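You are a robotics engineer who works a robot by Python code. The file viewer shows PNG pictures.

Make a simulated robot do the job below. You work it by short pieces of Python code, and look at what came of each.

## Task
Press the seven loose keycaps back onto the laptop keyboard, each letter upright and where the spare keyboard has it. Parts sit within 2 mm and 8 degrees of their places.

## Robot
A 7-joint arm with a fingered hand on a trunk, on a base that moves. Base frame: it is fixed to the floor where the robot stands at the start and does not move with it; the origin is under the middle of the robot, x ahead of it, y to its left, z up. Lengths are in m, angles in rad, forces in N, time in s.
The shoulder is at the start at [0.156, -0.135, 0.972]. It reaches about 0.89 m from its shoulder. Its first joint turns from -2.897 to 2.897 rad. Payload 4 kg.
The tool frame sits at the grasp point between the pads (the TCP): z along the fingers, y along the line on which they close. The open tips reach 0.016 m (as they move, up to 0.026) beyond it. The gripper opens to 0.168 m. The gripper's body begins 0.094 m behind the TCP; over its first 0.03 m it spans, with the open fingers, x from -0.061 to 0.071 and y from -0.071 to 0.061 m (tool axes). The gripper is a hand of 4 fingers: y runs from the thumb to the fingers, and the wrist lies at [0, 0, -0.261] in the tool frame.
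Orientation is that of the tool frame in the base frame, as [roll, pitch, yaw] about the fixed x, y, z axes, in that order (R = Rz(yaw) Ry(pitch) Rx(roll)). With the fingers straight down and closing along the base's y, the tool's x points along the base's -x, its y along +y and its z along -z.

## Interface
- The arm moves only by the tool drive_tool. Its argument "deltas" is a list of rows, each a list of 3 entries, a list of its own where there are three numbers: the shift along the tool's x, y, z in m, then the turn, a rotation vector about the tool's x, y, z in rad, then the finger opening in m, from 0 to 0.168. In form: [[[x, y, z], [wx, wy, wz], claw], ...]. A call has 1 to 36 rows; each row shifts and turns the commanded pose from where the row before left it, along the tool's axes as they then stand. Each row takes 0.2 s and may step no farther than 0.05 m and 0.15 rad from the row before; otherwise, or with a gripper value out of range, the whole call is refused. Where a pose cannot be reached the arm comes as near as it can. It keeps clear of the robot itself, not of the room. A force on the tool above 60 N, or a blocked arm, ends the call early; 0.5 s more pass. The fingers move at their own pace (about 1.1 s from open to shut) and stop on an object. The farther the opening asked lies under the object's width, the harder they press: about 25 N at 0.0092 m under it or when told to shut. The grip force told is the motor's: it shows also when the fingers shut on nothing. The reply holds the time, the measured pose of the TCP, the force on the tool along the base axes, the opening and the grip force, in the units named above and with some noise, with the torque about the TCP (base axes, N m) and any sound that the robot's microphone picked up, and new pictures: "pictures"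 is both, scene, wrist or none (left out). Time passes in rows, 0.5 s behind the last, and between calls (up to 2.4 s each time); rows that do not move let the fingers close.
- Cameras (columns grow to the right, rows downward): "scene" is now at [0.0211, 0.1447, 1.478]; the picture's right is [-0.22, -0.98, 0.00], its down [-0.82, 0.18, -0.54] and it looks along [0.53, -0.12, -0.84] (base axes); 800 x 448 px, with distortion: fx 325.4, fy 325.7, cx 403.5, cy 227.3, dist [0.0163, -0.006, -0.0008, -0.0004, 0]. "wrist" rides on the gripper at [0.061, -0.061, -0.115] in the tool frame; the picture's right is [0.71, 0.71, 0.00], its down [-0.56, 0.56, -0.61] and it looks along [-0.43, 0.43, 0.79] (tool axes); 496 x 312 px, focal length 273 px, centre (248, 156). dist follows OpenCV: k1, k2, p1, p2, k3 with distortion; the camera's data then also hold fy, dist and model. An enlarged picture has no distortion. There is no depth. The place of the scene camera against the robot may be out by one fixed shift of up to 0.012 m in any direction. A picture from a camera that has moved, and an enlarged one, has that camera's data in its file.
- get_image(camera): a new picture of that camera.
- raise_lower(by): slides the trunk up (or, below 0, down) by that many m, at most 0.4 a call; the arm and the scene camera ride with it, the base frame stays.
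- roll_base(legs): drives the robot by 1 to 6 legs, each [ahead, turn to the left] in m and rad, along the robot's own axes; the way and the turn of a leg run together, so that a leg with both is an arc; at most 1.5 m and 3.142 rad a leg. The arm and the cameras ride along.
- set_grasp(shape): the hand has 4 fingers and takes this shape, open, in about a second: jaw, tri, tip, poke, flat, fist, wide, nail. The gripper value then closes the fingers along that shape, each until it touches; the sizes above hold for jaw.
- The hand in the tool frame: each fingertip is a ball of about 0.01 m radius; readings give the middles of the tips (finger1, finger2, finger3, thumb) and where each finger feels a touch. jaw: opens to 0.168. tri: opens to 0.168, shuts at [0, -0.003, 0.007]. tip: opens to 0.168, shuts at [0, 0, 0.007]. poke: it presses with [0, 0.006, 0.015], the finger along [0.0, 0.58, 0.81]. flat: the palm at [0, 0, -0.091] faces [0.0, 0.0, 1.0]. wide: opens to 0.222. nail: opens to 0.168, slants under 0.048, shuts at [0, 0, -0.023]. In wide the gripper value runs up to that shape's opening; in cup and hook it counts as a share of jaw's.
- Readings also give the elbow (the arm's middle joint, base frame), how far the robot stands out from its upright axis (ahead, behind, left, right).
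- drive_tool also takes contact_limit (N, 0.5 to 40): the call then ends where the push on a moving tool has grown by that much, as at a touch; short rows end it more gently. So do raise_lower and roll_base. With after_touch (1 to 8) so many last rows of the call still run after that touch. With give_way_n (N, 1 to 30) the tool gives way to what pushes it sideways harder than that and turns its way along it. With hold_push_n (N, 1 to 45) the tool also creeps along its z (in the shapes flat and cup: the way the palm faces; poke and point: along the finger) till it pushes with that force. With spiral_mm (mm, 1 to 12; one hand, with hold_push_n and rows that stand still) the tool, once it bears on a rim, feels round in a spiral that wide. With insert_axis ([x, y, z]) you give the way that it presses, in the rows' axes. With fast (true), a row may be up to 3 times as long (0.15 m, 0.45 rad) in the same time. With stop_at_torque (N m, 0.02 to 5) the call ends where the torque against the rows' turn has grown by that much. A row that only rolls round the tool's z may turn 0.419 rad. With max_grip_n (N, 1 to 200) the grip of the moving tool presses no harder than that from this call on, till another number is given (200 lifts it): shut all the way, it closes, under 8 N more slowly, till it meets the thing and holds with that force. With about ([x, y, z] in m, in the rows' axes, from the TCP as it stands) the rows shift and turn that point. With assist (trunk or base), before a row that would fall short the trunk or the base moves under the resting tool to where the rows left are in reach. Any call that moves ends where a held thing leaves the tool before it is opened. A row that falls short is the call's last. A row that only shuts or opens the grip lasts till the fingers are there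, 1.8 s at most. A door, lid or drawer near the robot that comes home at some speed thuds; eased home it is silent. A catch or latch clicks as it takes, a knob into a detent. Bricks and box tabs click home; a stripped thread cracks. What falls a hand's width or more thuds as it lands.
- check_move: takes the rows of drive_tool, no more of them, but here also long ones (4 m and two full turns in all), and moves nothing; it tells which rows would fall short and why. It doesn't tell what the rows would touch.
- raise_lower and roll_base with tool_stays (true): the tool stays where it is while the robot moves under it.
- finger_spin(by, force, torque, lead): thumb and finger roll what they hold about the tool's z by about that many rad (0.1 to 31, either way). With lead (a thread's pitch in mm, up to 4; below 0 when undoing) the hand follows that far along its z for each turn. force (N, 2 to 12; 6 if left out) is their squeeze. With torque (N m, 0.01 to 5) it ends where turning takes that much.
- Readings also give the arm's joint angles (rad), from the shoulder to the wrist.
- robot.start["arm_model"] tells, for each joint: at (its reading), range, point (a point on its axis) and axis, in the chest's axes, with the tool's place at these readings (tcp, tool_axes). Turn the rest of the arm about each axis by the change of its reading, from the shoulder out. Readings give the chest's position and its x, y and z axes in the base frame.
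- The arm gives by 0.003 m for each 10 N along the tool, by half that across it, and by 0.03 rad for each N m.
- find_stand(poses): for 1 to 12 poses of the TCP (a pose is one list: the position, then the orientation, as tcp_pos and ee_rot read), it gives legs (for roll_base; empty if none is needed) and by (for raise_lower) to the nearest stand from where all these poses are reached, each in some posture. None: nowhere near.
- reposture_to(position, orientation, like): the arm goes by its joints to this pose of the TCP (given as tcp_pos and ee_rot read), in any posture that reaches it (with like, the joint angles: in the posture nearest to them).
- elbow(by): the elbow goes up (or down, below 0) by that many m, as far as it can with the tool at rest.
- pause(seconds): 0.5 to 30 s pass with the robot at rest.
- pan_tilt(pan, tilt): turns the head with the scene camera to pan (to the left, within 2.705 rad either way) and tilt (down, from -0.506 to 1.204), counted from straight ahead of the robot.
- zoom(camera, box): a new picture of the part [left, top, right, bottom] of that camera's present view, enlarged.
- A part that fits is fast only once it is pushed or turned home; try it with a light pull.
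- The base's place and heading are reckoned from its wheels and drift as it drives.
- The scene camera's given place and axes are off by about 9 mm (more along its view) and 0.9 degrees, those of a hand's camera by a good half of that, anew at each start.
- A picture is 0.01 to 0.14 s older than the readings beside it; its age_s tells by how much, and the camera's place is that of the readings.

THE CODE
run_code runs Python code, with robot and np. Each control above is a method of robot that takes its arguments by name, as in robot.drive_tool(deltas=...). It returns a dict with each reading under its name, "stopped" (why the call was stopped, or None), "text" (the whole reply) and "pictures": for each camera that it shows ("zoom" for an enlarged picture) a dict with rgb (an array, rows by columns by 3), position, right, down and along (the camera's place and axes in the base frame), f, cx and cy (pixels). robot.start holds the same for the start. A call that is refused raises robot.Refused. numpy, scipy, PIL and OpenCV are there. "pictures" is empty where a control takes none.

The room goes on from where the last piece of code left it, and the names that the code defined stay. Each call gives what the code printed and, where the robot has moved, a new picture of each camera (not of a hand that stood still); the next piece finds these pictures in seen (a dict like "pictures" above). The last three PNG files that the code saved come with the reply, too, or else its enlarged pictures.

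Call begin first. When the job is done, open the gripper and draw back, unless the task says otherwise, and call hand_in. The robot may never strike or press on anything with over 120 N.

Request:
begin()

```text
The code runs in /workdir/runs/start0.
time: 0.0
tcp_pos: [0.422, -0.2775, 1.0891]
ee_rot: [3.142, -0.001, 3.141]
force: [-0.4, -1.2, 0.4]
ft_torque: [0.02, 0.03, 0.01]
opening: 0.1679
grasp_force: 0.0
shape: jaw
fingertips: [[0.0928, -0.0003, 0.0073], [-0.0001, 0.0931, 0.0071], [-0.0936, -0.0004, 0.0068], [-0.0001, -0.0931, 0.007]]
joint angles: [0.953, -0.291, -0.021, 1.592, -0.752, 1.571, -1.48]
elbow: [0.1818, -0.1545, 1.3135]
trunk travel left (down, up): [-0.535, 0.055]
robot x, y, heading: [0.0006, -0.0019, 0.003]
stands out: [0.527, 0.255, 0.267, 0.382]
chest position: [-0.0002, 0.0, 1.052]
chest axes: [[1.0, 0.0, 0.0], [0.0, 1.0, 0.0], [0.0, 0.0, 1.0]]
head pan, tilt: [-0.222, 0.998]
at 0 s; pictures: scene, wrist
```

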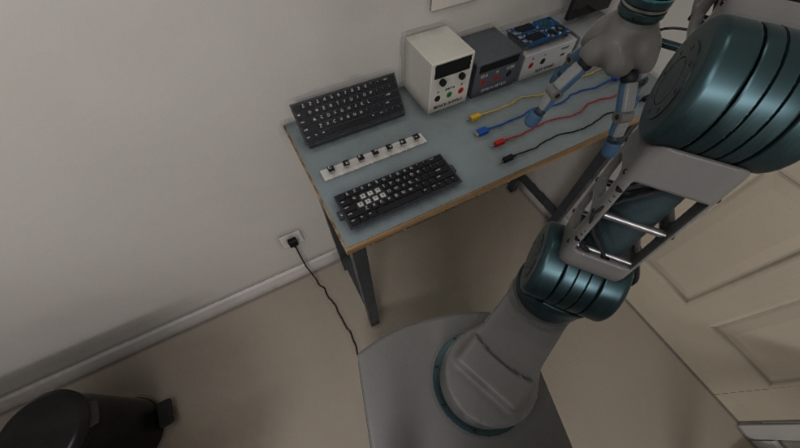

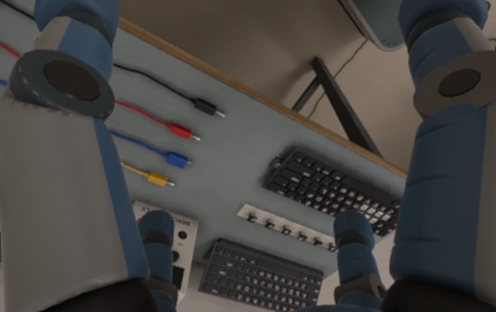

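```python
import pprint
s=robot.start
print(s.keys())
pprint.pprint(s['arm_model'])
for k,p in s['pictures'].items():
    print(k,{a:b for a,b in p.items() if a!='rgb'})
from PIL import Image
z=robot.zoom(camera='scene',box=[280,60,480,240])
print(z['text'])
print({a:b for a,b in z['pictures']['zoom'].items() if a!='rgb'}, z['pictures']['zoom']['rgb'].shape)
z2=robot.zoom(camera='scene',box=[330,150,463,230])
z3=robot.zoom(camera='scene',box=[283,68,416,150])
```

```text
dict_keys(['stopped', 'text', 'time', 'tcp_pos', 'ee_rot', 'force', 'ft_torque', 'opening', 'grasp_force', 'shape', 'fingertips', 'joint angles', 'elbow', 'trunk travel left (down, up)', 'robot x, y, heading', 'stands out', 'chest position', 'chest axes', 'head pan, tilt', 'pictures', 'arm_model'])
{'at': [0.95225, -0.29095, -0.02112, 1.59191, -0.75276, 1.5708, -1.47917],
 'axis': [[0.0, 0.0, -1.0],
          [0.0, 0.0, -1.0],
          [0.6141, 0.7892, 0.0],
          [0.6141, 0.7892, 0.0],
          [0.0, 0.0, -1.0],
          [-0.0914, 0.9958, 0.0],
          [0.0, 0.0, -1.0]],
 'point': [[0.06, 0.0, -0.1597],
           [0.1563, -0.1352, -0.0797],
           [0.1563, -0.1352, 0.0001],
           [0.1803, -0.1539, 0.263],
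           [0.3472, -0.2838, 0.299],
           [0.4218, -0.2769, 0.299],
           [0.4218, -0.2769, 0.229]],
 'range': [[-2.86234, 2.86234],
           [-2.35619, 2.35619],
           [-1.46608, 2.05949],
           [0.03491, 2.56563],
           [-1.46608, 1.46608],
           [-2.00713, 2.00713],
           [-3.00197, 3.00197]],
 'slides': [False, False, False, False, False, False, False],
 'tcp': [0.4218, -0.2769, 0.0382],
 'tool_axes': [[-1.0, 0.0, 0.0], [0.0, 1.0, 0.0], [0.0, 0.0, -1.0]]}
scene {'position': array([0.0211, 0.1447, 1.478 ]), 'right': array([-0.2199, -0.9755,  0.    ]), 'down': array([-0.8201,  0.1849, -0.5415]), 'along': array([ 0.5283, -0.119 , -0.8407]), 'f': 325.4, 'cx': 403.5, 'cy': 227.3, 'fy': 325.7, 'dist': array([ 0.0163, -0.006 , -0.0008, -0.0004,  0.    ]), 'model': 'radial', 'age_s': 0.017}
wrist {'position': array([ 0.361 , -0.3375,  1.2043]), 'right': array([-7.070e-01,  7.072e-01, -3.000e-04]), 'down': array([0.5576, 0.5577, 0.6149]), 'along': array([ 0.4349,  0.4345, -0.7887]), 'f': 273.3, 'cx': 248.0, 'cy': 156.0, 'age_s': 0.027}
2.50 times; it has an f, cx and cy of its own
{'position': array([0.0211, 0.1447, 1.478 ]), 'right': array([-0.2199, -0.9755,  0.    ]), 'down': array([-0.8201,  0.1849, -0.5415]), 'along': array([ 0.5283, -0.119 , -0.8407]), 'f': 814.5, 'cx': 458.3, 'cy': 416.1, 'age_s': 0.017} (448, 800, 3)
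at 0 s; pictures: 002_zoom.png, 003_zoom.png, 004_zoom.png
```

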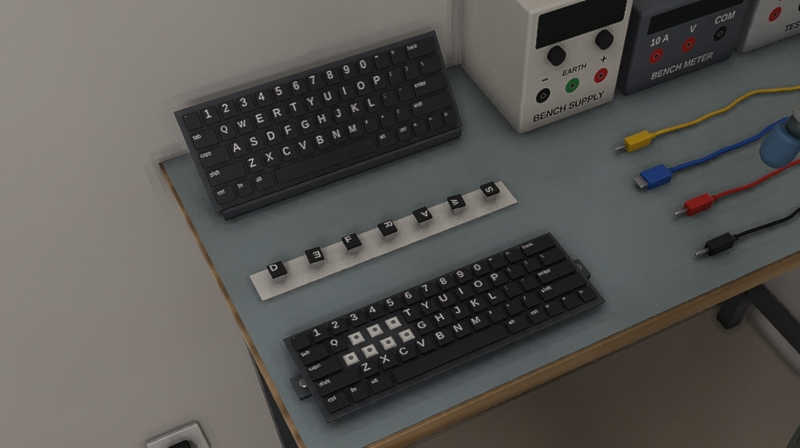

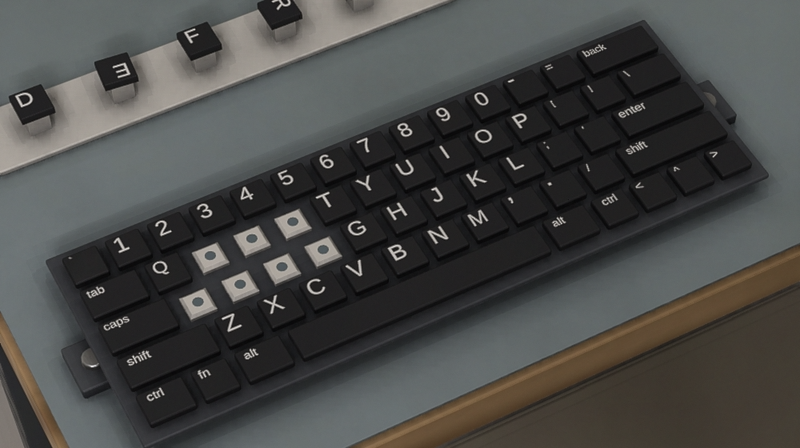

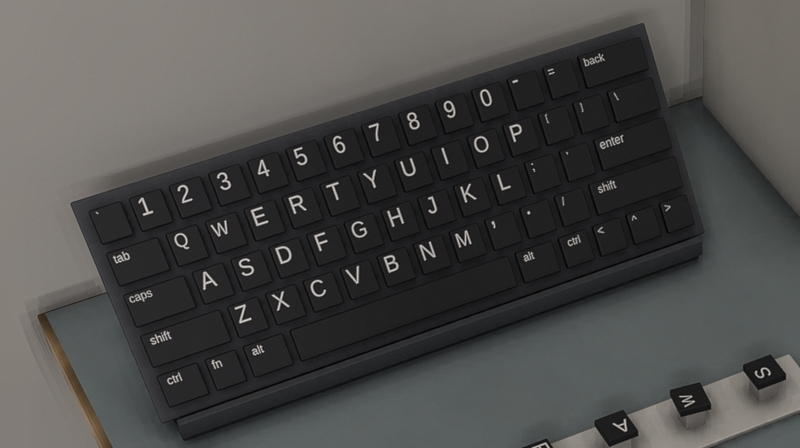

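```python
z1=robot.zoom(camera='scene',box=[315,145,385,185])
z2=robot.zoom(camera='scene',box=[365,125,435,165])
z3=robot.zoom(camera='scene',box=[340,175,410,215])
for z in (z1,z2,z3): print(z['text'],{a:b for a,b in z['pictures']['zoom'].items() if a in('f','cx','cy')})
```

```text
11.23 times; it has an f, cx and cy of its own {'f': 3654.4, 'cx': 999.2, 'cy': 921.3}
11.25 times; it has an f, cx and cy of its own {'f': 3661.8, 'cx': 439.0, 'cy': 1147.2}
11.23 times; it has an f, cx and cy of its own {'f': 3654.4, 'cx': 719.7, 'cy': 586.1}
at 0 s; pictures: 005_zoom.png, 006_zoom.png, 007_zoom.png
```

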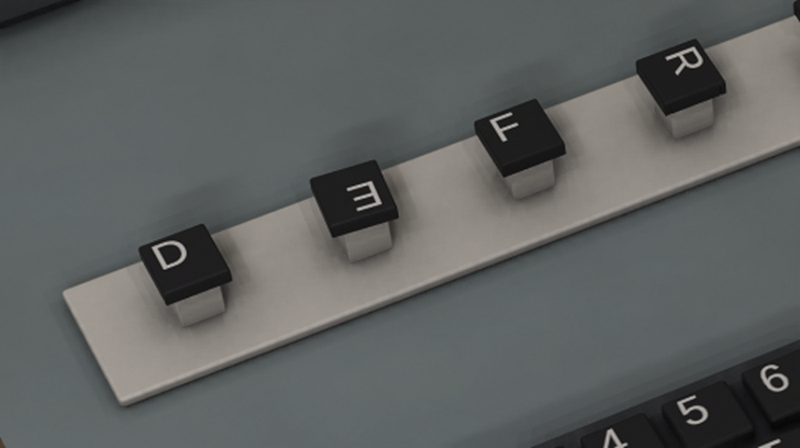

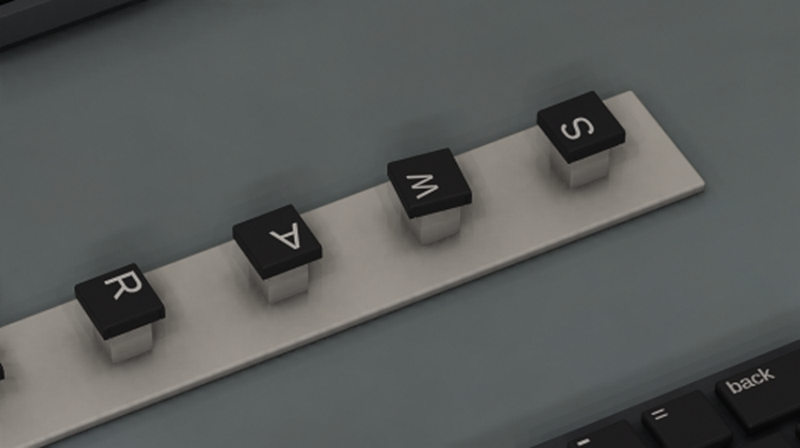

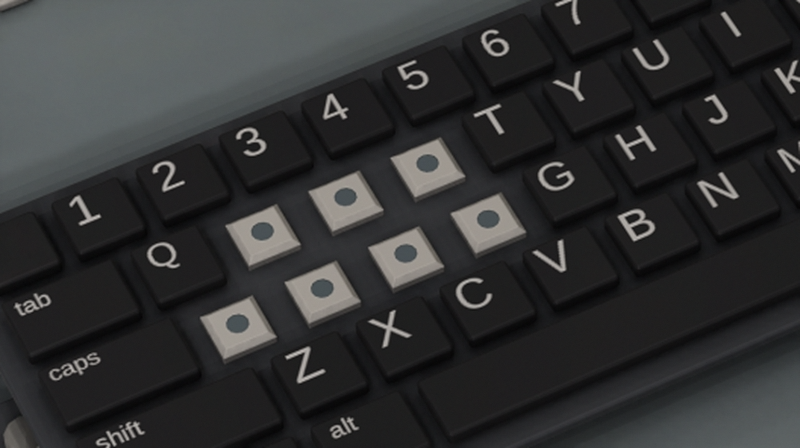

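```python
import cv2
from scipy.spatial.transform import Rotation as Rot
def ray(p,u,v):
    if 'dist' in p and p.get('dist') is not None and np.any(p['dist']):
        K=np.array([[p['f'],0,p['cx']],[0,p.get('fy',p['f']),p['cy']],[0,0,1]])
        x,y=cv2.undistortPoints(np.array([[[u,v]]],float),K,np.array(p['dist']))[0,0]
    else:
        x,y=(u-p['cx'])/p['f'],(v-p['cy'])/p['f']
    d=p['along']+x*p['right']+y*p['down']
    return np.array(p['position']),d/np.linalg.norm(d)
def tri(rs):
    A=np.zeros((3,3));b=np.zeros(3)
    for o,d in rs:
        M=np.eye(3)-np.outer(d,d);A+=M;b+=M@o
    X=np.linalg.solve(A,b)
    return X,[np.linalg.norm(np.cross(X-o,d)) for o,d in rs]
def onz(p,u,v,z):
    o,d=ray(p,u,v);return o+d*(z-o[2])/d[2]
def proj(p,X):
    d=np.array(X)-p['position'];return np.array([p['cx']+p['f']*(d@p['right'])/(d@p['along']),p['cy']+p['f']*(d@p['down'])/(d@p['along'])])
zs2=z2['pictures']['zoom'];zs1=z1['pictures']['zoom'];zs3=z3['pictures']['zoom']
zw=robot.zoom(camera='wrist',box=[220,140,400,260])['pictures']['zoom']
print({a:b for a,b in zw.items() if a!='rgb'},zw['rgb'].shape)
```

```text
{'position': array([ 0.361 , -0.3375,  1.2043]), 'right': array([-7.070e-01,  7.072e-01, -3.000e-04]), 'down': array([0.5576, 0.5577, 0.6149]), 'along': array([ 0.4349,  0.4345, -0.7887]), 'f': 710.7, 'cx': 86.8, 'cy': 41.6, 'age_s': 0.027} (312, 496, 3)
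at 0 s; pictures: 008_zoom.png
```

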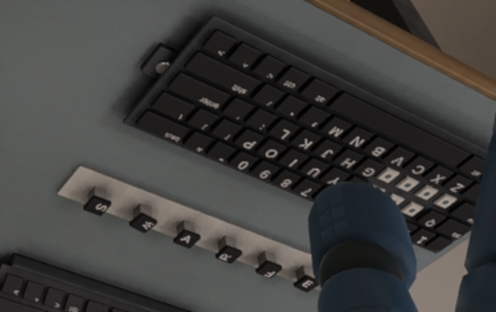

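```python
for n,a,b in [('S',(zs2,581,120),(97,206)),('W',(zs2,429,178),(142,223)),('A',(zs2,278,236),(186,239)),('R',(zs2,120,293),(228,255)),('F',(zs1,520,132),(268,270)),('stripFR',(zs2,704,185),(79,166)),('holeF',(zs3,488,219),(387,176))]:
    print(n,tri([ray(*a),ray(zw,*b)]))
```

```text
S (array([ 0.65830018, -0.03669655,  0.87600099]), [np.float64(0.012385216802847081), np.float64(0.012385216802847203)])
W (array([0.64878655, 0.00213986, 0.87484501]), [np.float64(0.012059756088876345), np.float64(0.01205975608887613)])
A (array([0.63768604, 0.04020258, 0.87504613]), [np.float64(0.011965813234763709), np.float64(0.011965813234763869)])
R (array([0.62728208, 0.07884463, 0.87533214]), [np.float64(0.011974542412965345), np.float64(0.011974542412965165)])
F (array([0.61679416, 0.11756506, 0.8748121 ]), [np.float64(0.011532428189391318), np.float64(0.011532428189391338)])
stripFR (array([ 0.64808423, -0.06498083,  0.86063083]), [np.float64(0.011533908599015884), np.float64(0.011533908599015808)])
holeF (array([0.48940406, 0.08461307, 0.87342364]), [np.float64(0.009671750699805946), np.float64(0.009671750699806114)])
at 0 s; pictures: none, as the robot has not moved
```

```python
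np.set_printoptions(precision=4,suppress=True,linewidth=160)
L=[]
for i in range(6):
    r=robot.pause(seconds=0.5);L.append(r)
    print(r['tcp_pos'],r['ee_rot'],r['force'],r['robot x, y, heading'],r['joint angles'],r['chest position'])
r=robot.set_grasp(shape='tip');print(r['text'])
```

```text
[0.422, -0.2775, 1.0891] [3.142, -0.001, 3.141] [0.0, -0.7, 0.5] [0.0006, -0.0019, 0.003] [0.953, -0.291, -0.021, 1.592, -0.752, 1.571, -1.48] [-0.0002, 0.0, 1.052]
[0.422, -0.2775, 1.0891] [3.142, -0.001, 3.141] [-0.3, 0.1, -0.3] [0.0006, -0.0019, 0.003] [0.953, -0.291, -0.021, 1.592, -0.752, 1.571, -1.48] [-0.0002, 0.0, 1.052]
[0.422, -0.2775, 1.0891] [3.142, -0.001, 3.141] [-0.4, -0.5, -0.1] [0.0006, -0.0019, 0.003] [0.953, -0.291, -0.021, 1.592, -0.752, 1.571, -1.48] [-0.0002, 0.0, 1.052]
[0.422, -0.2775, 1.0891] [3.142, -0.001, 3.141] [-0.8, 0.0, 0.0] [0.0006, -0.0019, 0.003] [0.953, -0.291, -0.021, 1.592, -0.752, 1.571, -1.48] [-0.0002, 0.0, 1.052]
[0.422, -0.2775, 1.0891] [3.142, -0.001, 3.141] [-0.8, -0.2, 0.5] [0.0006, -0.0019, 0.003] [0.953, -0.291, -0.021, 1.592, -0.752, 1.571, -1.48] [-0.0002, 0.0, 1.052]
[0.422, -0.2775, 1.0891] [3.142, -0.001, 3.141] [-0.1, -0.8, -0.5] [0.0006, -0.0019, 0.003] [0.953, -0.291, -0.021, 1.592, -0.752, 1.571, -1.48] [-0.0002, 0.0, 1.052]
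time: 4.0
tcp_pos: [0.422, -0.2775, 1.0891]
ee_rot: [3.142, -0.001, 3.141]
force: [0.9, -0.1, 0.4]
ft_torque: [-0.02, 0.01, 0.0]
opening: 0.1679
grasp_force: 0.1
shape: tip
fingertips: [[0.1205, -0.0004, -0.01], [-0.0001, 0.0931, 0.0071], [-0.1209, -0.0001, -0.0096], [-0.0001, -0.0931, 0.007]]
joint angles: [0.953, -0.291, -0.021, 1.592, -0.752, 1.571, -1.48]
elbow: [0.1818, -0.1545, 1.3135]
trunk travel left (down, up): [-0.535, 0.055]
robot x, y, heading: [0.0006, -0.0019, 0.003]
stands out: [0.557, 0.255, 0.267, 0.382]
chest position: [-0.0002, 0.0, 1.052]
chest axes: [[1.0, 0.0, 0.0], [0.0, 1.0, 0.0001], [0.0, -0.0001, 1.0]]
head pan, tilt: [-0.222, 0.998]
at 4 s; pictures: scene, wrist
```

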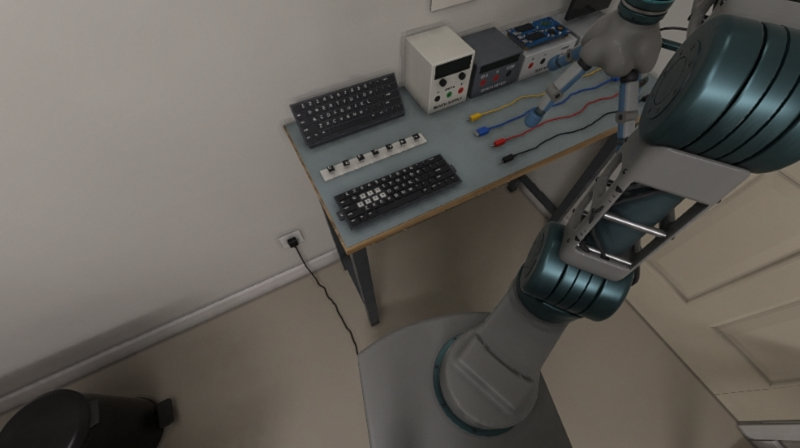

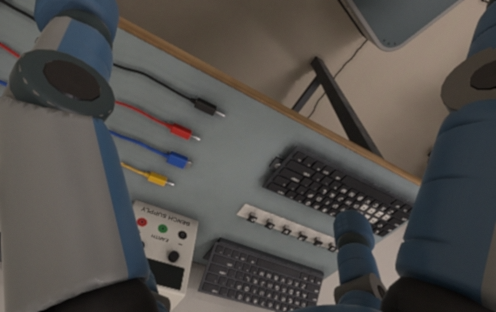

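```python
ST={'r':r,'open':0.168}
def Rof(r): return Rot.from_euler('xyz',r['ee_rot']).as_matrix()
def Rdown(psi_deg): return Rot.from_euler('z',psi_deg,degrees=True).as_matrix()@np.diag([-1.,1,-1])
def rows_to(p,R,claw=None,step=0.04,rstep=0.14,p0=None,R0=None,nmin=1):
    r=ST['r']
    p0=np.array(r['tcp_pos']) if p0 is None else np.array(p0); R0=Rof(r) if R0 is None else R0
    claw=ST['open'] if claw is None else claw
    p=np.array(p,float)
    rv=Rot.from_matrix(R0.T@R).as_rotvec()
    n=max(nmin,int(np.ceil(np.linalg.norm(p-p0)/step)),int(np.ceil(np.linalg.norm(rv)/rstep)))
    rows=[];Rc=R0.copy()
    for i in range(n):
        rows.append([list(map(float,Rc.T@((p-p0)/n))),list(map(float,rv/n)),float(claw)])
        Rc=Rc@Rot.from_rotvec(rv/n).as_matrix()
    return rows
def drive(rows,**kw):
    r=robot.drive_tool(deltas=rows,**kw);ST['r']=r;ST['open']=rows[-1][2]
    if r['stopped']: print('STOPPED',r['stopped'])
    return r
def brief(r=None):
    r=r or ST['r']
    R=Rof(r)
    print('t',r['time'],'p',r['tcp_pos'],'rot',r['ee_rot'],'psi %.2f'%np.degrees(np.arctan2(-R[0,1],R[1,1])),'F',r['force'],'open',r['opening'],'gf',r['grasp_force'],'q',r['joint angles'])
rows=rows_to([0.50,0.05,1.06],Rdown(15),0.03)
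print(robot.check_move(deltas=rows)['text'])
```

```text
every row is in reach
fingertips at the last pose, as now bent (base frame): [[0.382, 0.019, 1.071], [0.475, 0.14, 1.054], [0.617, 0.082, 1.071], [0.524, -0.039, 1.054]]
at 4 s; pictures: scene, wrist
```

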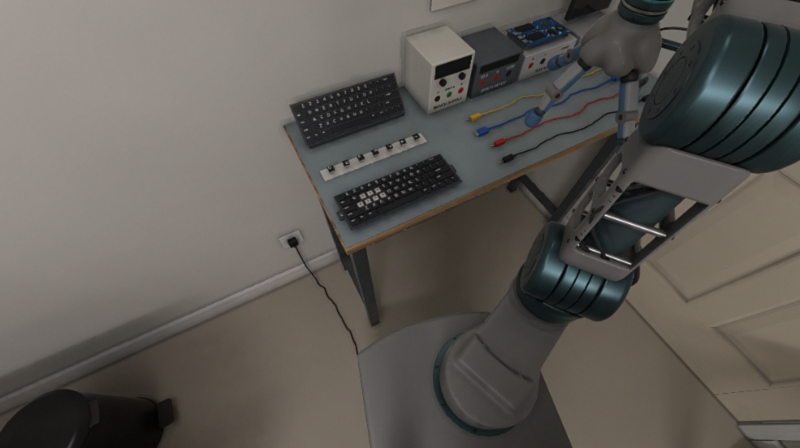

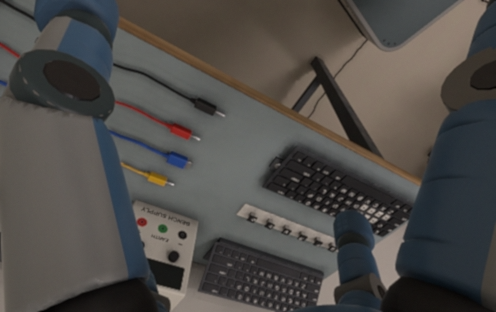

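```python
r=drive(rows);print(r['text'])
```

```text
time: 6.2
tcp_pos: [0.4998, 0.0537, 1.0541]
ee_rot: [-3.138, -0.004, -2.88]
force: [0.6, 0.3, 0.5]
ft_torque: [-0.01, -0.07, -0.01]
opening: 0.0352
grasp_force: 9.6
shape: tip
fingertips: [[0.1229, -0.0009, -0.0121], [0.0007, 0.0258, 0.0053], [-0.1235, 0.0, -0.0123], [-0.0006, -0.0221, 0.0054]]
joint angles: [0.939, -1.286, 0.384, 1.19, -0.946, 1.574, -0.539]
elbow: [0.2812, -0.0877, 1.2812]
joints allow a turn about the tool's z of: [5.585, -2.793]
trunk travel left (down, up): [-0.535, 0.055]
robot x, y, heading: [0.0006, -0.0019, 0.003]
stands out: [0.634, 0.255, 0.267, 0.267]
chest position: [0.0005, 0.0003, 1.0505]
chest axes: [[1.0, 0.0001, 0.0003], [-0.0001, 1.0, 0.0003], [-0.0003, -0.0003, 1.0]]
head pan, tilt: [-0.222, 0.998]
at 6 s; pictures: scene, wrist
```

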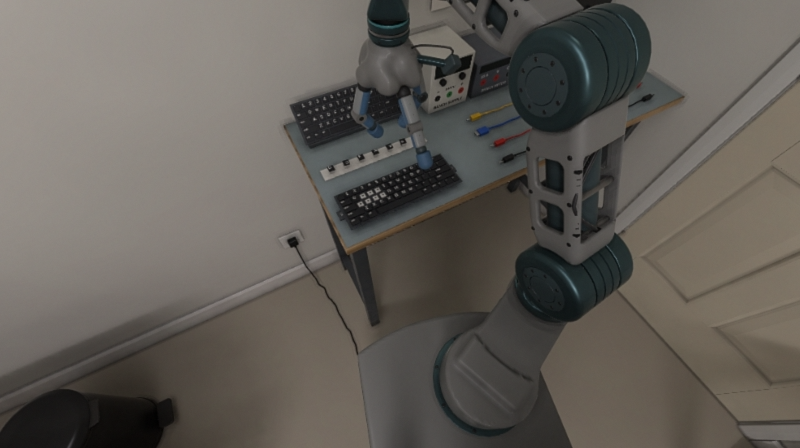

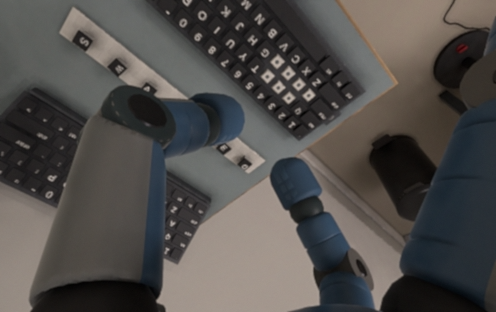

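```python
r=robot.pause(seconds=1.0);ST['r']=r;print(r['text'])
r=drive([[[0,0,0],[0,0,0],0.03]]*2);print(r['text'])
za=robot.zoom(camera='scene',box=[340,70,460,180])
zb=robot.zoom(camera='wrist',box=[150,70,350,230])
```

```text
time: 7.2
tcp_pos: [0.5001, 0.0535, 1.0542]
ee_rot: [-3.14, -0.002, -2.88]
force: [0.5, -0.1, 0.6]
mean force: [0.09, 0.13, -0.13]
ft_torque: [-0.01, -0.03, 0.03]
opening: 0.03
grasp_force: 0.1
shape: tip
fingertips: [[0.1237, -0.0001, -0.0131], [0.0003, 0.0247, 0.0071], [-0.124, 0.0005, -0.014], [-0.0001, -0.0243, 0.0072]]
joint angles: [0.946, -1.292, 0.386, 1.187, -0.949, 1.573, -0.538]
elbow: [0.2798, -0.0905, 1.2791]
trunk travel left (down, up): [-0.535, 0.055]
robot x, y, heading: [0.0006, -0.0019, 0.003]
stands out: [0.636, 0.255, 0.267, 0.267]
chest position: [0.0008, 0.0006, 1.0505]
chest axes: [[1.0, 0.0, 0.0], [0.0, 1.0, 0.0], [0.0, 0.0, 1.0]]
head pan, tilt: [-0.222, 0.998]
time: 7.6
tcp_pos: [0.5001, 0.0535, 1.0542]
ee_rot: [-3.14, -0.002, -2.88]
force: [0.0, 0.9, 0.0]
mean force: [0.18, -0.13, 0.02]
ft_torque: [0.01, 0.01, -0.04]
opening: 0.03
grasp_force: 0.0
shape: tip
fingertips: [[0.1237, -0.0001, -0.0131], [0.0003, 0.0247, 0.0071], [-0.124, 0.0005, -0.014], [-0.0001, -0.0243, 0.0072]]
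joint angles: [0.946, -1.292, 0.386, 1.187, -0.949, 1.573, -0.538]
elbow: [0.2798, -0.0905, 1.2791]
joints allow a turn about the tool's z of: [5.585, -2.793]
trunk travel left (down, up): [-0.535, 0.055]
robot x, y, heading: [0.0006, -0.0019, 0.003]
stands out: [0.636, 0.255, 0.267, 0.267]
chest position: [0.0008, 0.0006, 1.0505]
chest axes: [[1.0, 0.0, 0.0], [0.0, 1.0, 0.0], [0.0, 0.0, 1.0]]
head pan, tilt: [-0.222, 0.998]
at 8 s; pictures: scene, wrist, 023_zoom.png, 024_zoom.png
```

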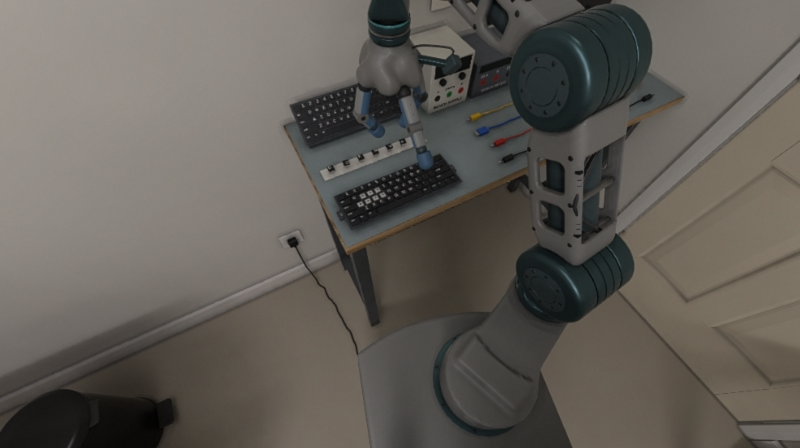

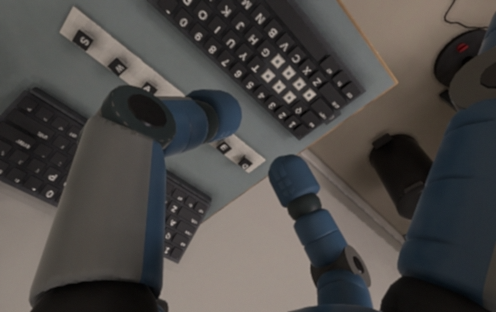

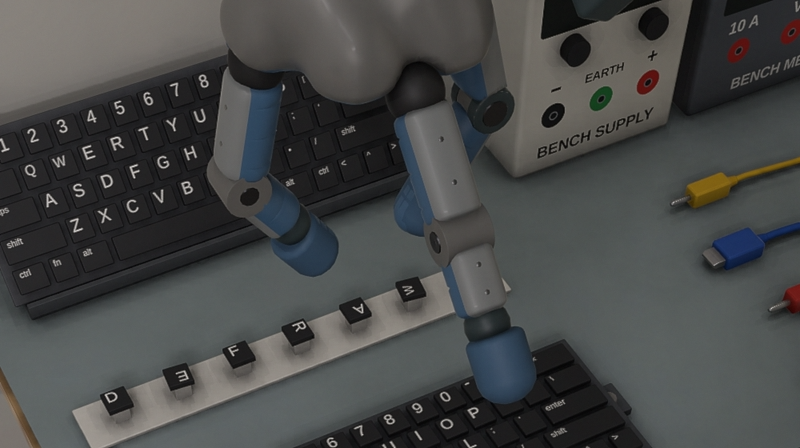

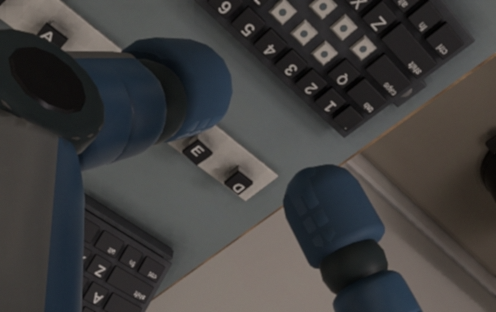

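```python
r=robot.set_grasp(shape='nail');ST['r']=r;print(r['fingertips'])
for o in (0.06,0.048,0.04,0.03,0.025):
    r=drive([[[0,0,0],[0,0,0],o]]*4);print(o,r['opening'],r['grasp_force'],r['fingertips'])
za=robot.zoom(camera='scene',box=[340,70,460,180])
zb=robot.zoom(camera='wrist',box=[150,70,350,230])
```

```text
[[0.1237, -0.0001, -0.0131], [0.0001, 0.0914, 0.0068], [-0.124, 0.0005, -0.014], [0.0004, -0.0919, 0.0066]]
0.06 0.0602 0.1 [[0.1237, -0.0001, -0.0131], [-0.0005, 0.0391, -0.0081], [-0.124, 0.0005, -0.014], [0.0, -0.039, -0.0101]]
0.048 0.0481 0.0 [[0.1252, -0.0003, -0.0134], [-0.0004, 0.0332, -0.023], [-0.1254, -0.0004, -0.0129], [-0.0001, -0.034, -0.0218]]
0.04 0.0404 0.1 [[0.1242, -0.0002, -0.0136], [-0.0005, 0.0296, -0.0232], [-0.1243, 0.0001, -0.0133], [-0.0001, -0.0298, -0.023]]
0.03 0.0305 0.1 [[0.1242, -0.0002, -0.0136], [0.0004, 0.0236, -0.0234], [-0.1249, 0.0007, -0.0133], [-0.0001, -0.0252, -0.0225]]
0.025 0.0255 0.0 [[0.1238, -0.0002, -0.0124], [0.0005, 0.0224, -0.0238], [-0.1237, 0.0004, -0.0139], [-0.0009, -0.022, -0.0234]]
at 17 s; pictures: scene, wrist, 032_zoom.png, 033_zoom.png
```

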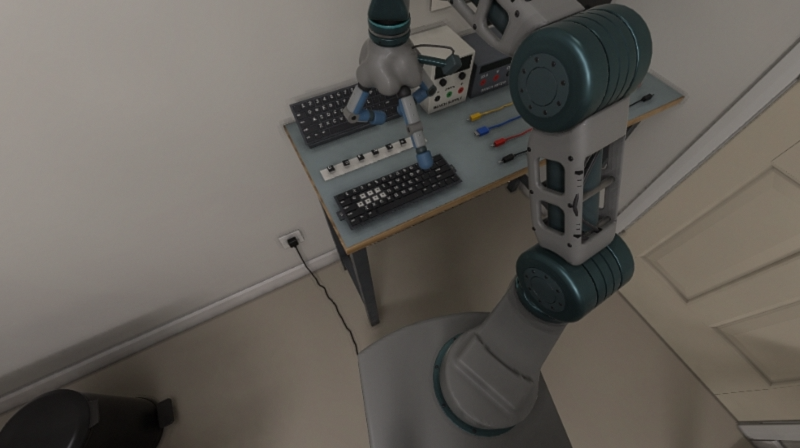

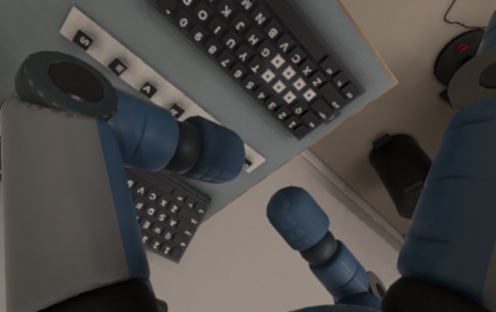

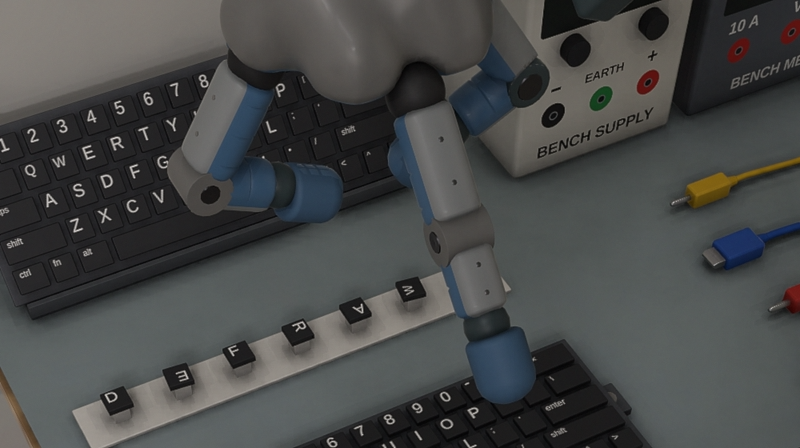

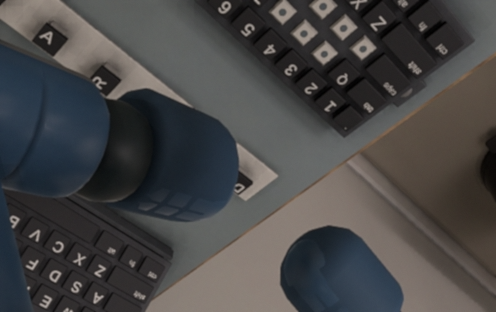

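```python
def save(p,name,scale=1):
    im=Image.fromarray(p['rgb'] if isinstance(p,dict) else p)
    if scale!=1: im=im.resize((int(im.width*scale),int(im.height*scale)),Image.LANCZOS)
    im.save(name)
def zoom(cam,box): return robot.zoom(camera=cam,box=[float(b) for b in box])['pictures']['zoom']
r=robot.set_grasp(shape='tip');ST['r']=r
ims=[]
for o in (0.016,0.0):
    r=drive([[[0,0,0],[0,0,0],o]]*8,max_grip_n=5);print(o,r['opening'],r['grasp_force'],r['fingertips'])
    a=zoom('scene',[365,105,425,145]);b=zoom('wrist',[198,115,318,190])
    ims.append(np.hstack([a['rgb'],cv2.resize(b['rgb'],(712,448))]))
save(np.vstack(ims),'tips.png')
```

```text
0.016 0.0153 0.0 [[0.1245, -0.0007, -0.0123], [-0.0001, 0.0182, 0.0074], [-0.1237, 0.0004, -0.0139], [0.0001, -0.0169, 0.0069]]
0.0 0.0001 5.0 [[0.1022, -0.0002, 0.0018], [-0.0002, 0.0071, 0.0072], [-0.1029, -0.0002, 0.0022], [-0.0002, -0.0072, 0.0071]]
at 24 s; pictures: scene, wrist, tips.png
```

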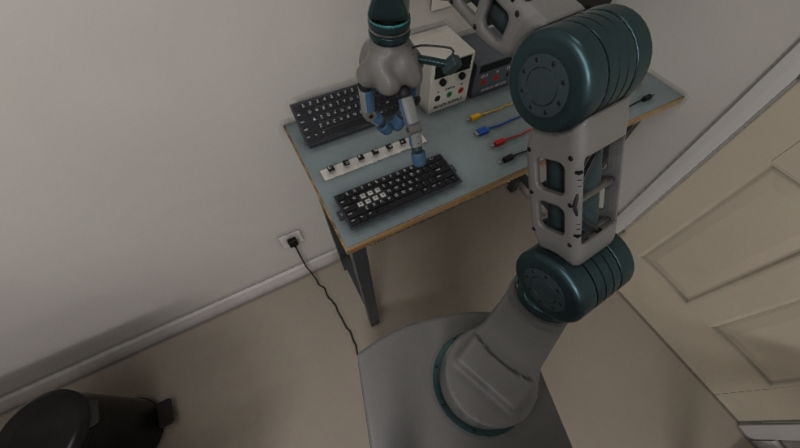

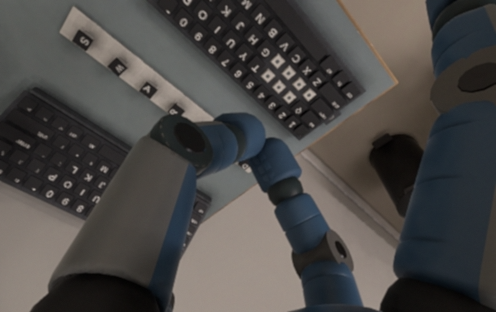

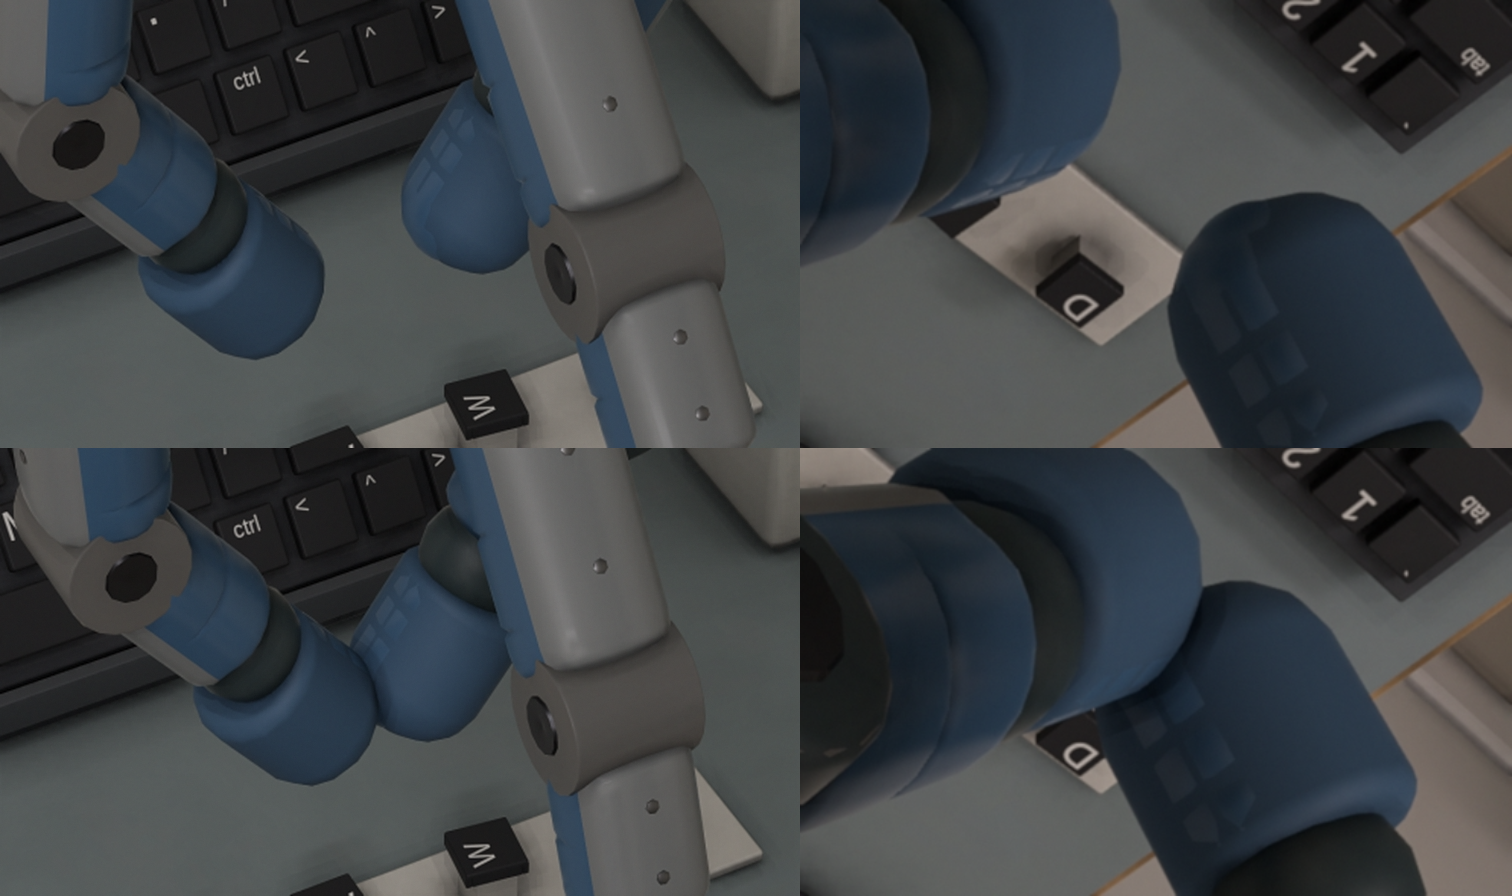

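```python
for o in (0.012,0.008,0.005):
    r=drive([[[0,0,0],[0,0,0],o]]*6);print(o,r['opening'],r['grasp_force'],r['fingertips'])
r=drive([[[0,0,0],[0,0,0],0.13]]*8);brief()
a=zoom('wrist',[245,50,325,110]);save(a,'a.png',2)
b=zoom('wrist',[50,0,290,180]);save(b,'b.png',2)
print({k:v for k,v in a.items() if k!='rgb'})
```

```text
0.012 0.0124 0.0 [[0.1243, -0.0001, -0.0119], [0.0001, 0.0157, 0.0056], [-0.1234, -0.0003, -0.0127], [0.0001, -0.0157, 0.007]]
0.008 0.0104 4.4 [[0.1088, 0.0003, -0.0008], [-0.0001, 0.0076, 0.0018], [-0.1082, -0.0005, -0.0012], [0.0001, -0.01, 0.0041]]
0.005 0.0073 4.8 [[0.1033, -0.0001, 0.0032], [-0.0003, 0.008, 0.0047], [-0.1037, -0.0002, 0.0021], [0.0009, -0.0091, 0.0045]]
t 32.2 p [0.5001, 0.0535, 1.0542] rot [-3.14, -0.002, -2.88] psi 14.99 F [-1.4, -0.5, -0.3] open 0.1294 gf 0.0 q [0.946, -1.292, 0.386, 1.187, -0.949, 1.573, -0.538]
{'position': array([ 0.4584, -0.0202,  1.1701]), 'right': array([-0.8654,  0.501 , -0.001 ]), 'down': array([0.3949, 0.6833, 0.6141]), 'along': array([ 0.3083,  0.5311, -0.7892]), 'f': 1421.4, 'cx': 55.6, 'cy': 551.2, 'age_s': 0.014}
at 32 s; pictures: scene, wrist, a.png, b.png
```

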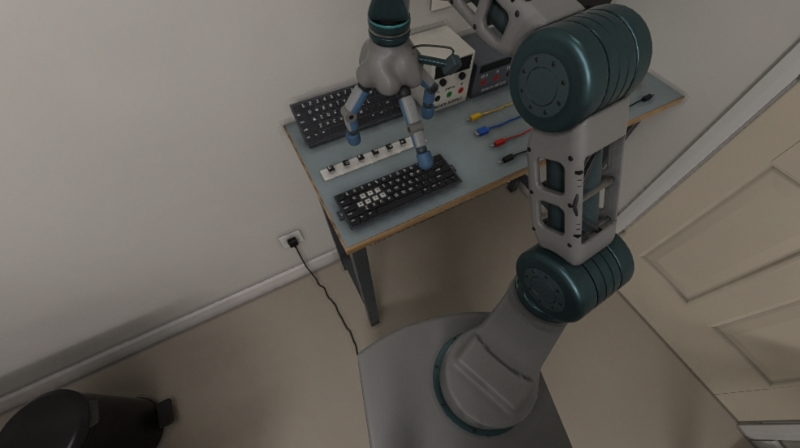

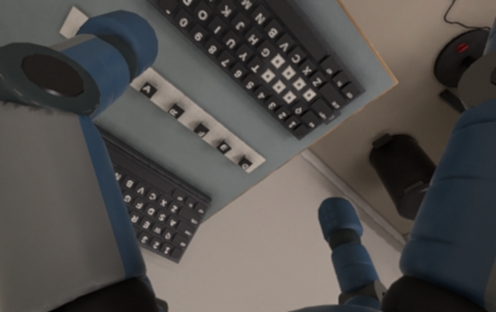

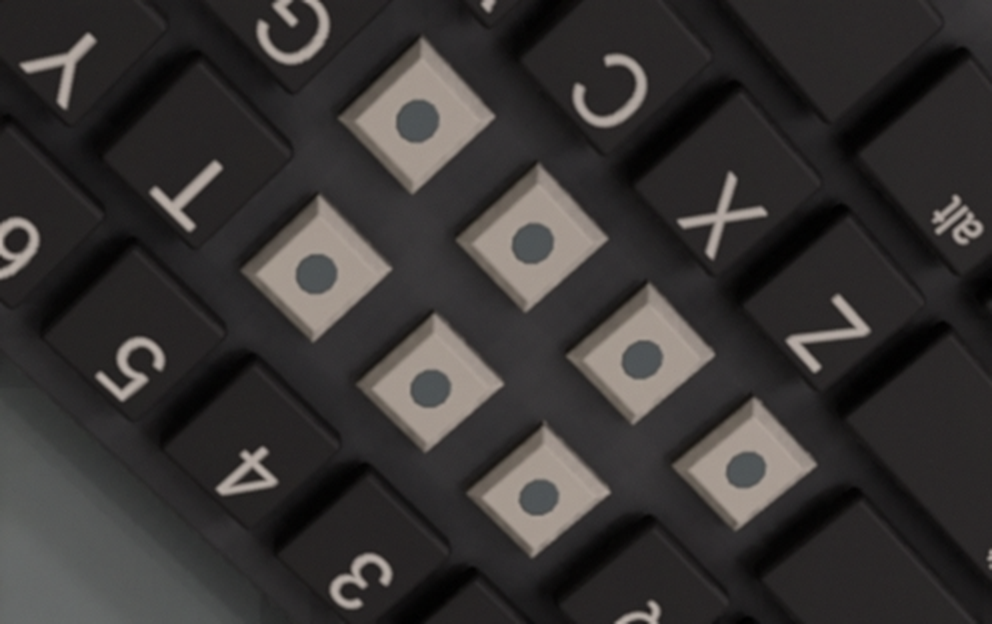

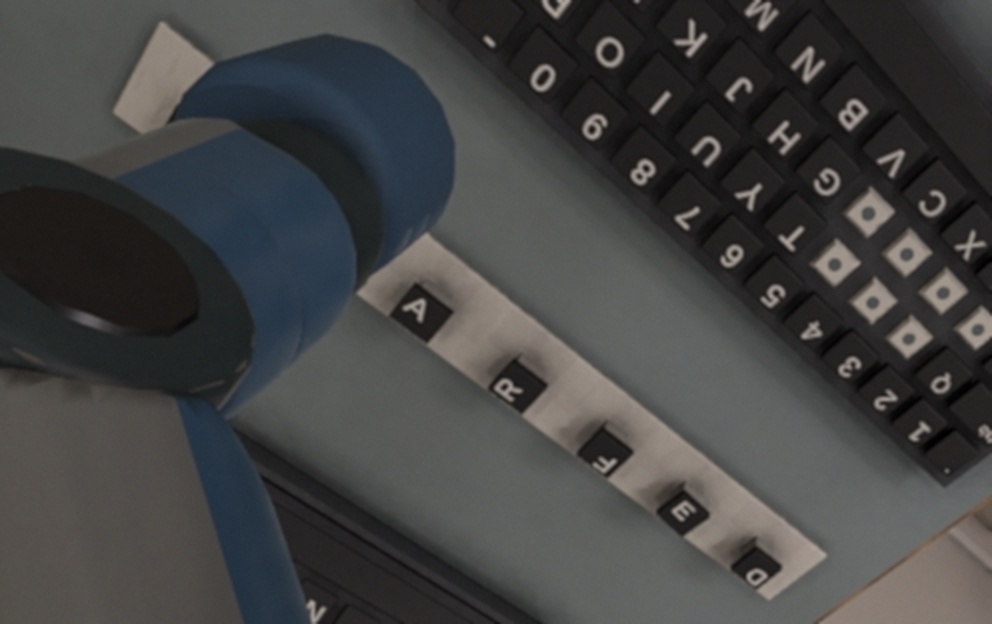

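```python
from scipy import ndimage as ndi
from scipy.optimize import least_squares, linear_sum_assignment
def domes(p,minarea=40):
    g=p['rgb'].astype(float)[...,0]
    g=cv2.GaussianBlur(g,(0,0),0.8)
    hi=np.percentile(g,98)
    m=g>0.72*hi
    f=ndi.binary_fill_holes(m);h=f&~m
    lab,n=ndi.label(h);out=[]
    for i in range(1,n+1):
        mk=lab==i
        A=mk.sum()
        if A<minarea: continue
        core=ndi.binary_erosion(mk,iterations=2)
        if core.sum()<5: continue
        v=np.median(g[core]); ring=ndi.binary_dilation(mk,iterations=5)&~ndi.binary_dilation(mk,iterations=3)
        w=np.median(g[ring])
        if v<0.33*hi or w<0.8*hi: continue
        reg=ndi.binary_dilation(mk,iterations=3)
        wt=np.clip((w-g)/(w-v),0,1)*reg
        wt[wt<0.15]=0
        yy,xx=np.indices(g.shape)
        out.append([(wt*xx).sum()/wt.sum(),(wt*yy).sum()/wt.sum(),wt.sum()])
    return np.array(out)
d=domes(a);print(d)
for u,v,_ in d: print(onz(a,u,v,0.87))
print(tri([ray(a,209,60.5),ray(zw,387,176)]))
for nm,(u,v) in dict(A=(421,313),R=(518,385),F=(605,450),E=(683,510),D=(756,566)).items(): print(nm,onz(b,u/2,v/2,0.875))
print(tri([ray(b,421/2,313/2),ray(zw,186,239)]))
```

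```text
[[208.28    60.1367 362.9751]
 [265.9405 121.3085 335.6155]
 [157.7188 136.5983 326.7858]
 [320.554  179.4345 310.0624]
 [214.7565 193.8984 302.1395]
 [372.4991 234.5195 284.5805]
 [268.9585 248.2933 278.1738]]
[0.482  0.0843 0.87  ]
[0.4771 0.1025 0.87  ]
[0.499  0.0938 0.87  ]
[0.4722 0.1206 0.87  ]
[0.4941 0.1119 0.87  ]
[0.4673 0.1387 0.87  ]
[0.4891 0.13   0.87  ]
(array([0.4827, 0.0862, 0.8646]), [np.float64(0.0003770857739120326), np.float64(0.00037708577391221853)])
A [0.625  0.0379 0.875 ]
R [0.6143 0.0751 0.875 ]
F [0.6038 0.1122 0.875 ]
E [0.5939 0.1493 0.875 ]
D [0.5838 0.1874 0.875 ]
(array([0.6303, 0.0397, 0.8656]), [np.float64(7.217368031973928e-05), np.float64(7.217368031981627e-05)])
at 32 s; pictures: none, as the robot has not moved
```

```python
names=['F','D','R','S','E','A','W']
seat0={n:onz(a,u,v,0.865) for n,(u,v,_) in zip(names,d)}
C=np.mean(list(seat0.values()),0);print(C)
def wristcam(r):
    R=Rof(r);p=np.array(r['tcp_pos'])
    return dict(position=p+R@camT,right=R@camR[:,0],down=R@camR[:,1],along=R@camR[:,2],f=273.3,cx=248.,cy=156.)
R0=Rof(ST['r']);camT=R0.T@(a['position']-np.array(ST['r']['tcp_pos']));camR=R0.T@np.stack([a['right'],a['down'],a['along']],1)
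print(camT,camR)
def boxfor(cam,pts,margin=0.0,W=496,H=312):
    uv=np.array([proj(cam,X) for X in pts]);lo=uv.min(0)-margin;hi=uv.max(0)+margin
    lo=np.maximum(lo,0);hi=np.minimum(hi,[W,H])
    return [lo[0],lo[1],hi[0],hi[1]]
VIEWS=[]
def calview(tag=''):
    r=robot.pause(seconds=0.6);ST['r']=r
    cam=wristcam(r)
    pts=[s+np.array([dx,dy,0]) for s in seat0.values() for dx in(-.011,.011) for dy in (-.011,.011)]
    z=zoom('wrist',boxfor(cam,pts))
    dd=domes(z);obs={}
    if len(dd):
        P=np.array([onz(z,u,v,0.865) for u,v,_ in dd]);S=np.array(list(seat0.values()))
        best=None
        for i in range(len(P)):
            for j in range(len(S)):
                off=P[i]-S[j]
                if np.linalg.norm(off)>0.015: continue
                D=np.linalg.norm(P[:,None]-off-S[None],axis=2)
                sc=((D.min(1)<0.003).sum(),-np.linalg.norm(off))
                if best is None or sc>best[0]: best=(sc,D,off)
        if best:
            for i in range(len(P)):
                if best[1][i].min()<0.003: obs[list(seat0)[best[1][i].argmin()]]=dd[i,:2]
            print(tag,len(dd),len(obs),'off',best[2])
    VIEWS.append(dict(r=r,z=z,obs=obs))
    return z
calview('v0')
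ims=[]
for psi in (15,60,105,150):
    drive(rows_to(C+[0,0,0.08],Rdown(psi)));ims.append(calview(str(psi))['rgb']);brief()
save(np.vstack([np.hstack(ims[:2]),np.hstack(ims[2:])]),'v.png')
```

```text
[0.4834 0.1139 0.865 ]
[ 0.0596 -0.0606 -0.1157] [[ 0.7064 -0.557  -0.4367]
 [ 0.7078  0.5569  0.4346]
 [ 0.0013 -0.6161  0.7876]]
v0 7 7 off [ 0. -0.  0.]
15 7 7 off [-0.0006 -0.0001  0.    ]
t 34.7 p [0.4827, 0.1101, 0.9497] rot [3.14, 0.001, -2.882] psi 14.87 F [0.0, -0.8, -0.4] open 0.1294 gf 0.1 q [1.419, -1.885, 0.948, 0.621, -1.129, 1.569, -0.237]
60 7 7 off [-0.0023 -0.0037  0.    ]
t 37.0 p [0.4841, 0.1154, 0.9472] rot [-3.138, 0.005, -2.095] psi 59.96 F [-0.5, 1.0, -0.4] open 0.1294 gf 0.1 q [1.401, -1.869, 1.004, 0.562, -1.216, 1.571, -0.932]
105 7 7 off [-0.0024 -0.007   0.    ]
t 39.2 p [0.4824, 0.1145, 0.9434] rot [3.14, 0.002, -1.304] psi 105.29 F [-0.3, -0.6, 0.3] open 0.1294 gf 0.0 q [1.424, -1.885, 1.044, 0.527, -1.243, 1.569, -1.703]
150 7 7 off [-0.0002 -0.009   0.    ]
t 41.4 p [0.4841, 0.1134, 0.9464] rot [3.136, 0.003, -0.528] psi 149.75 F [-0.5, 0.2, 0.2] open 0.1294 gf 0.1 q [1.408, -1.871, 1.045, 0.531, -1.244, 1.571, -2.478]
at 41 s; pictures: scene, wrist, v.png
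```

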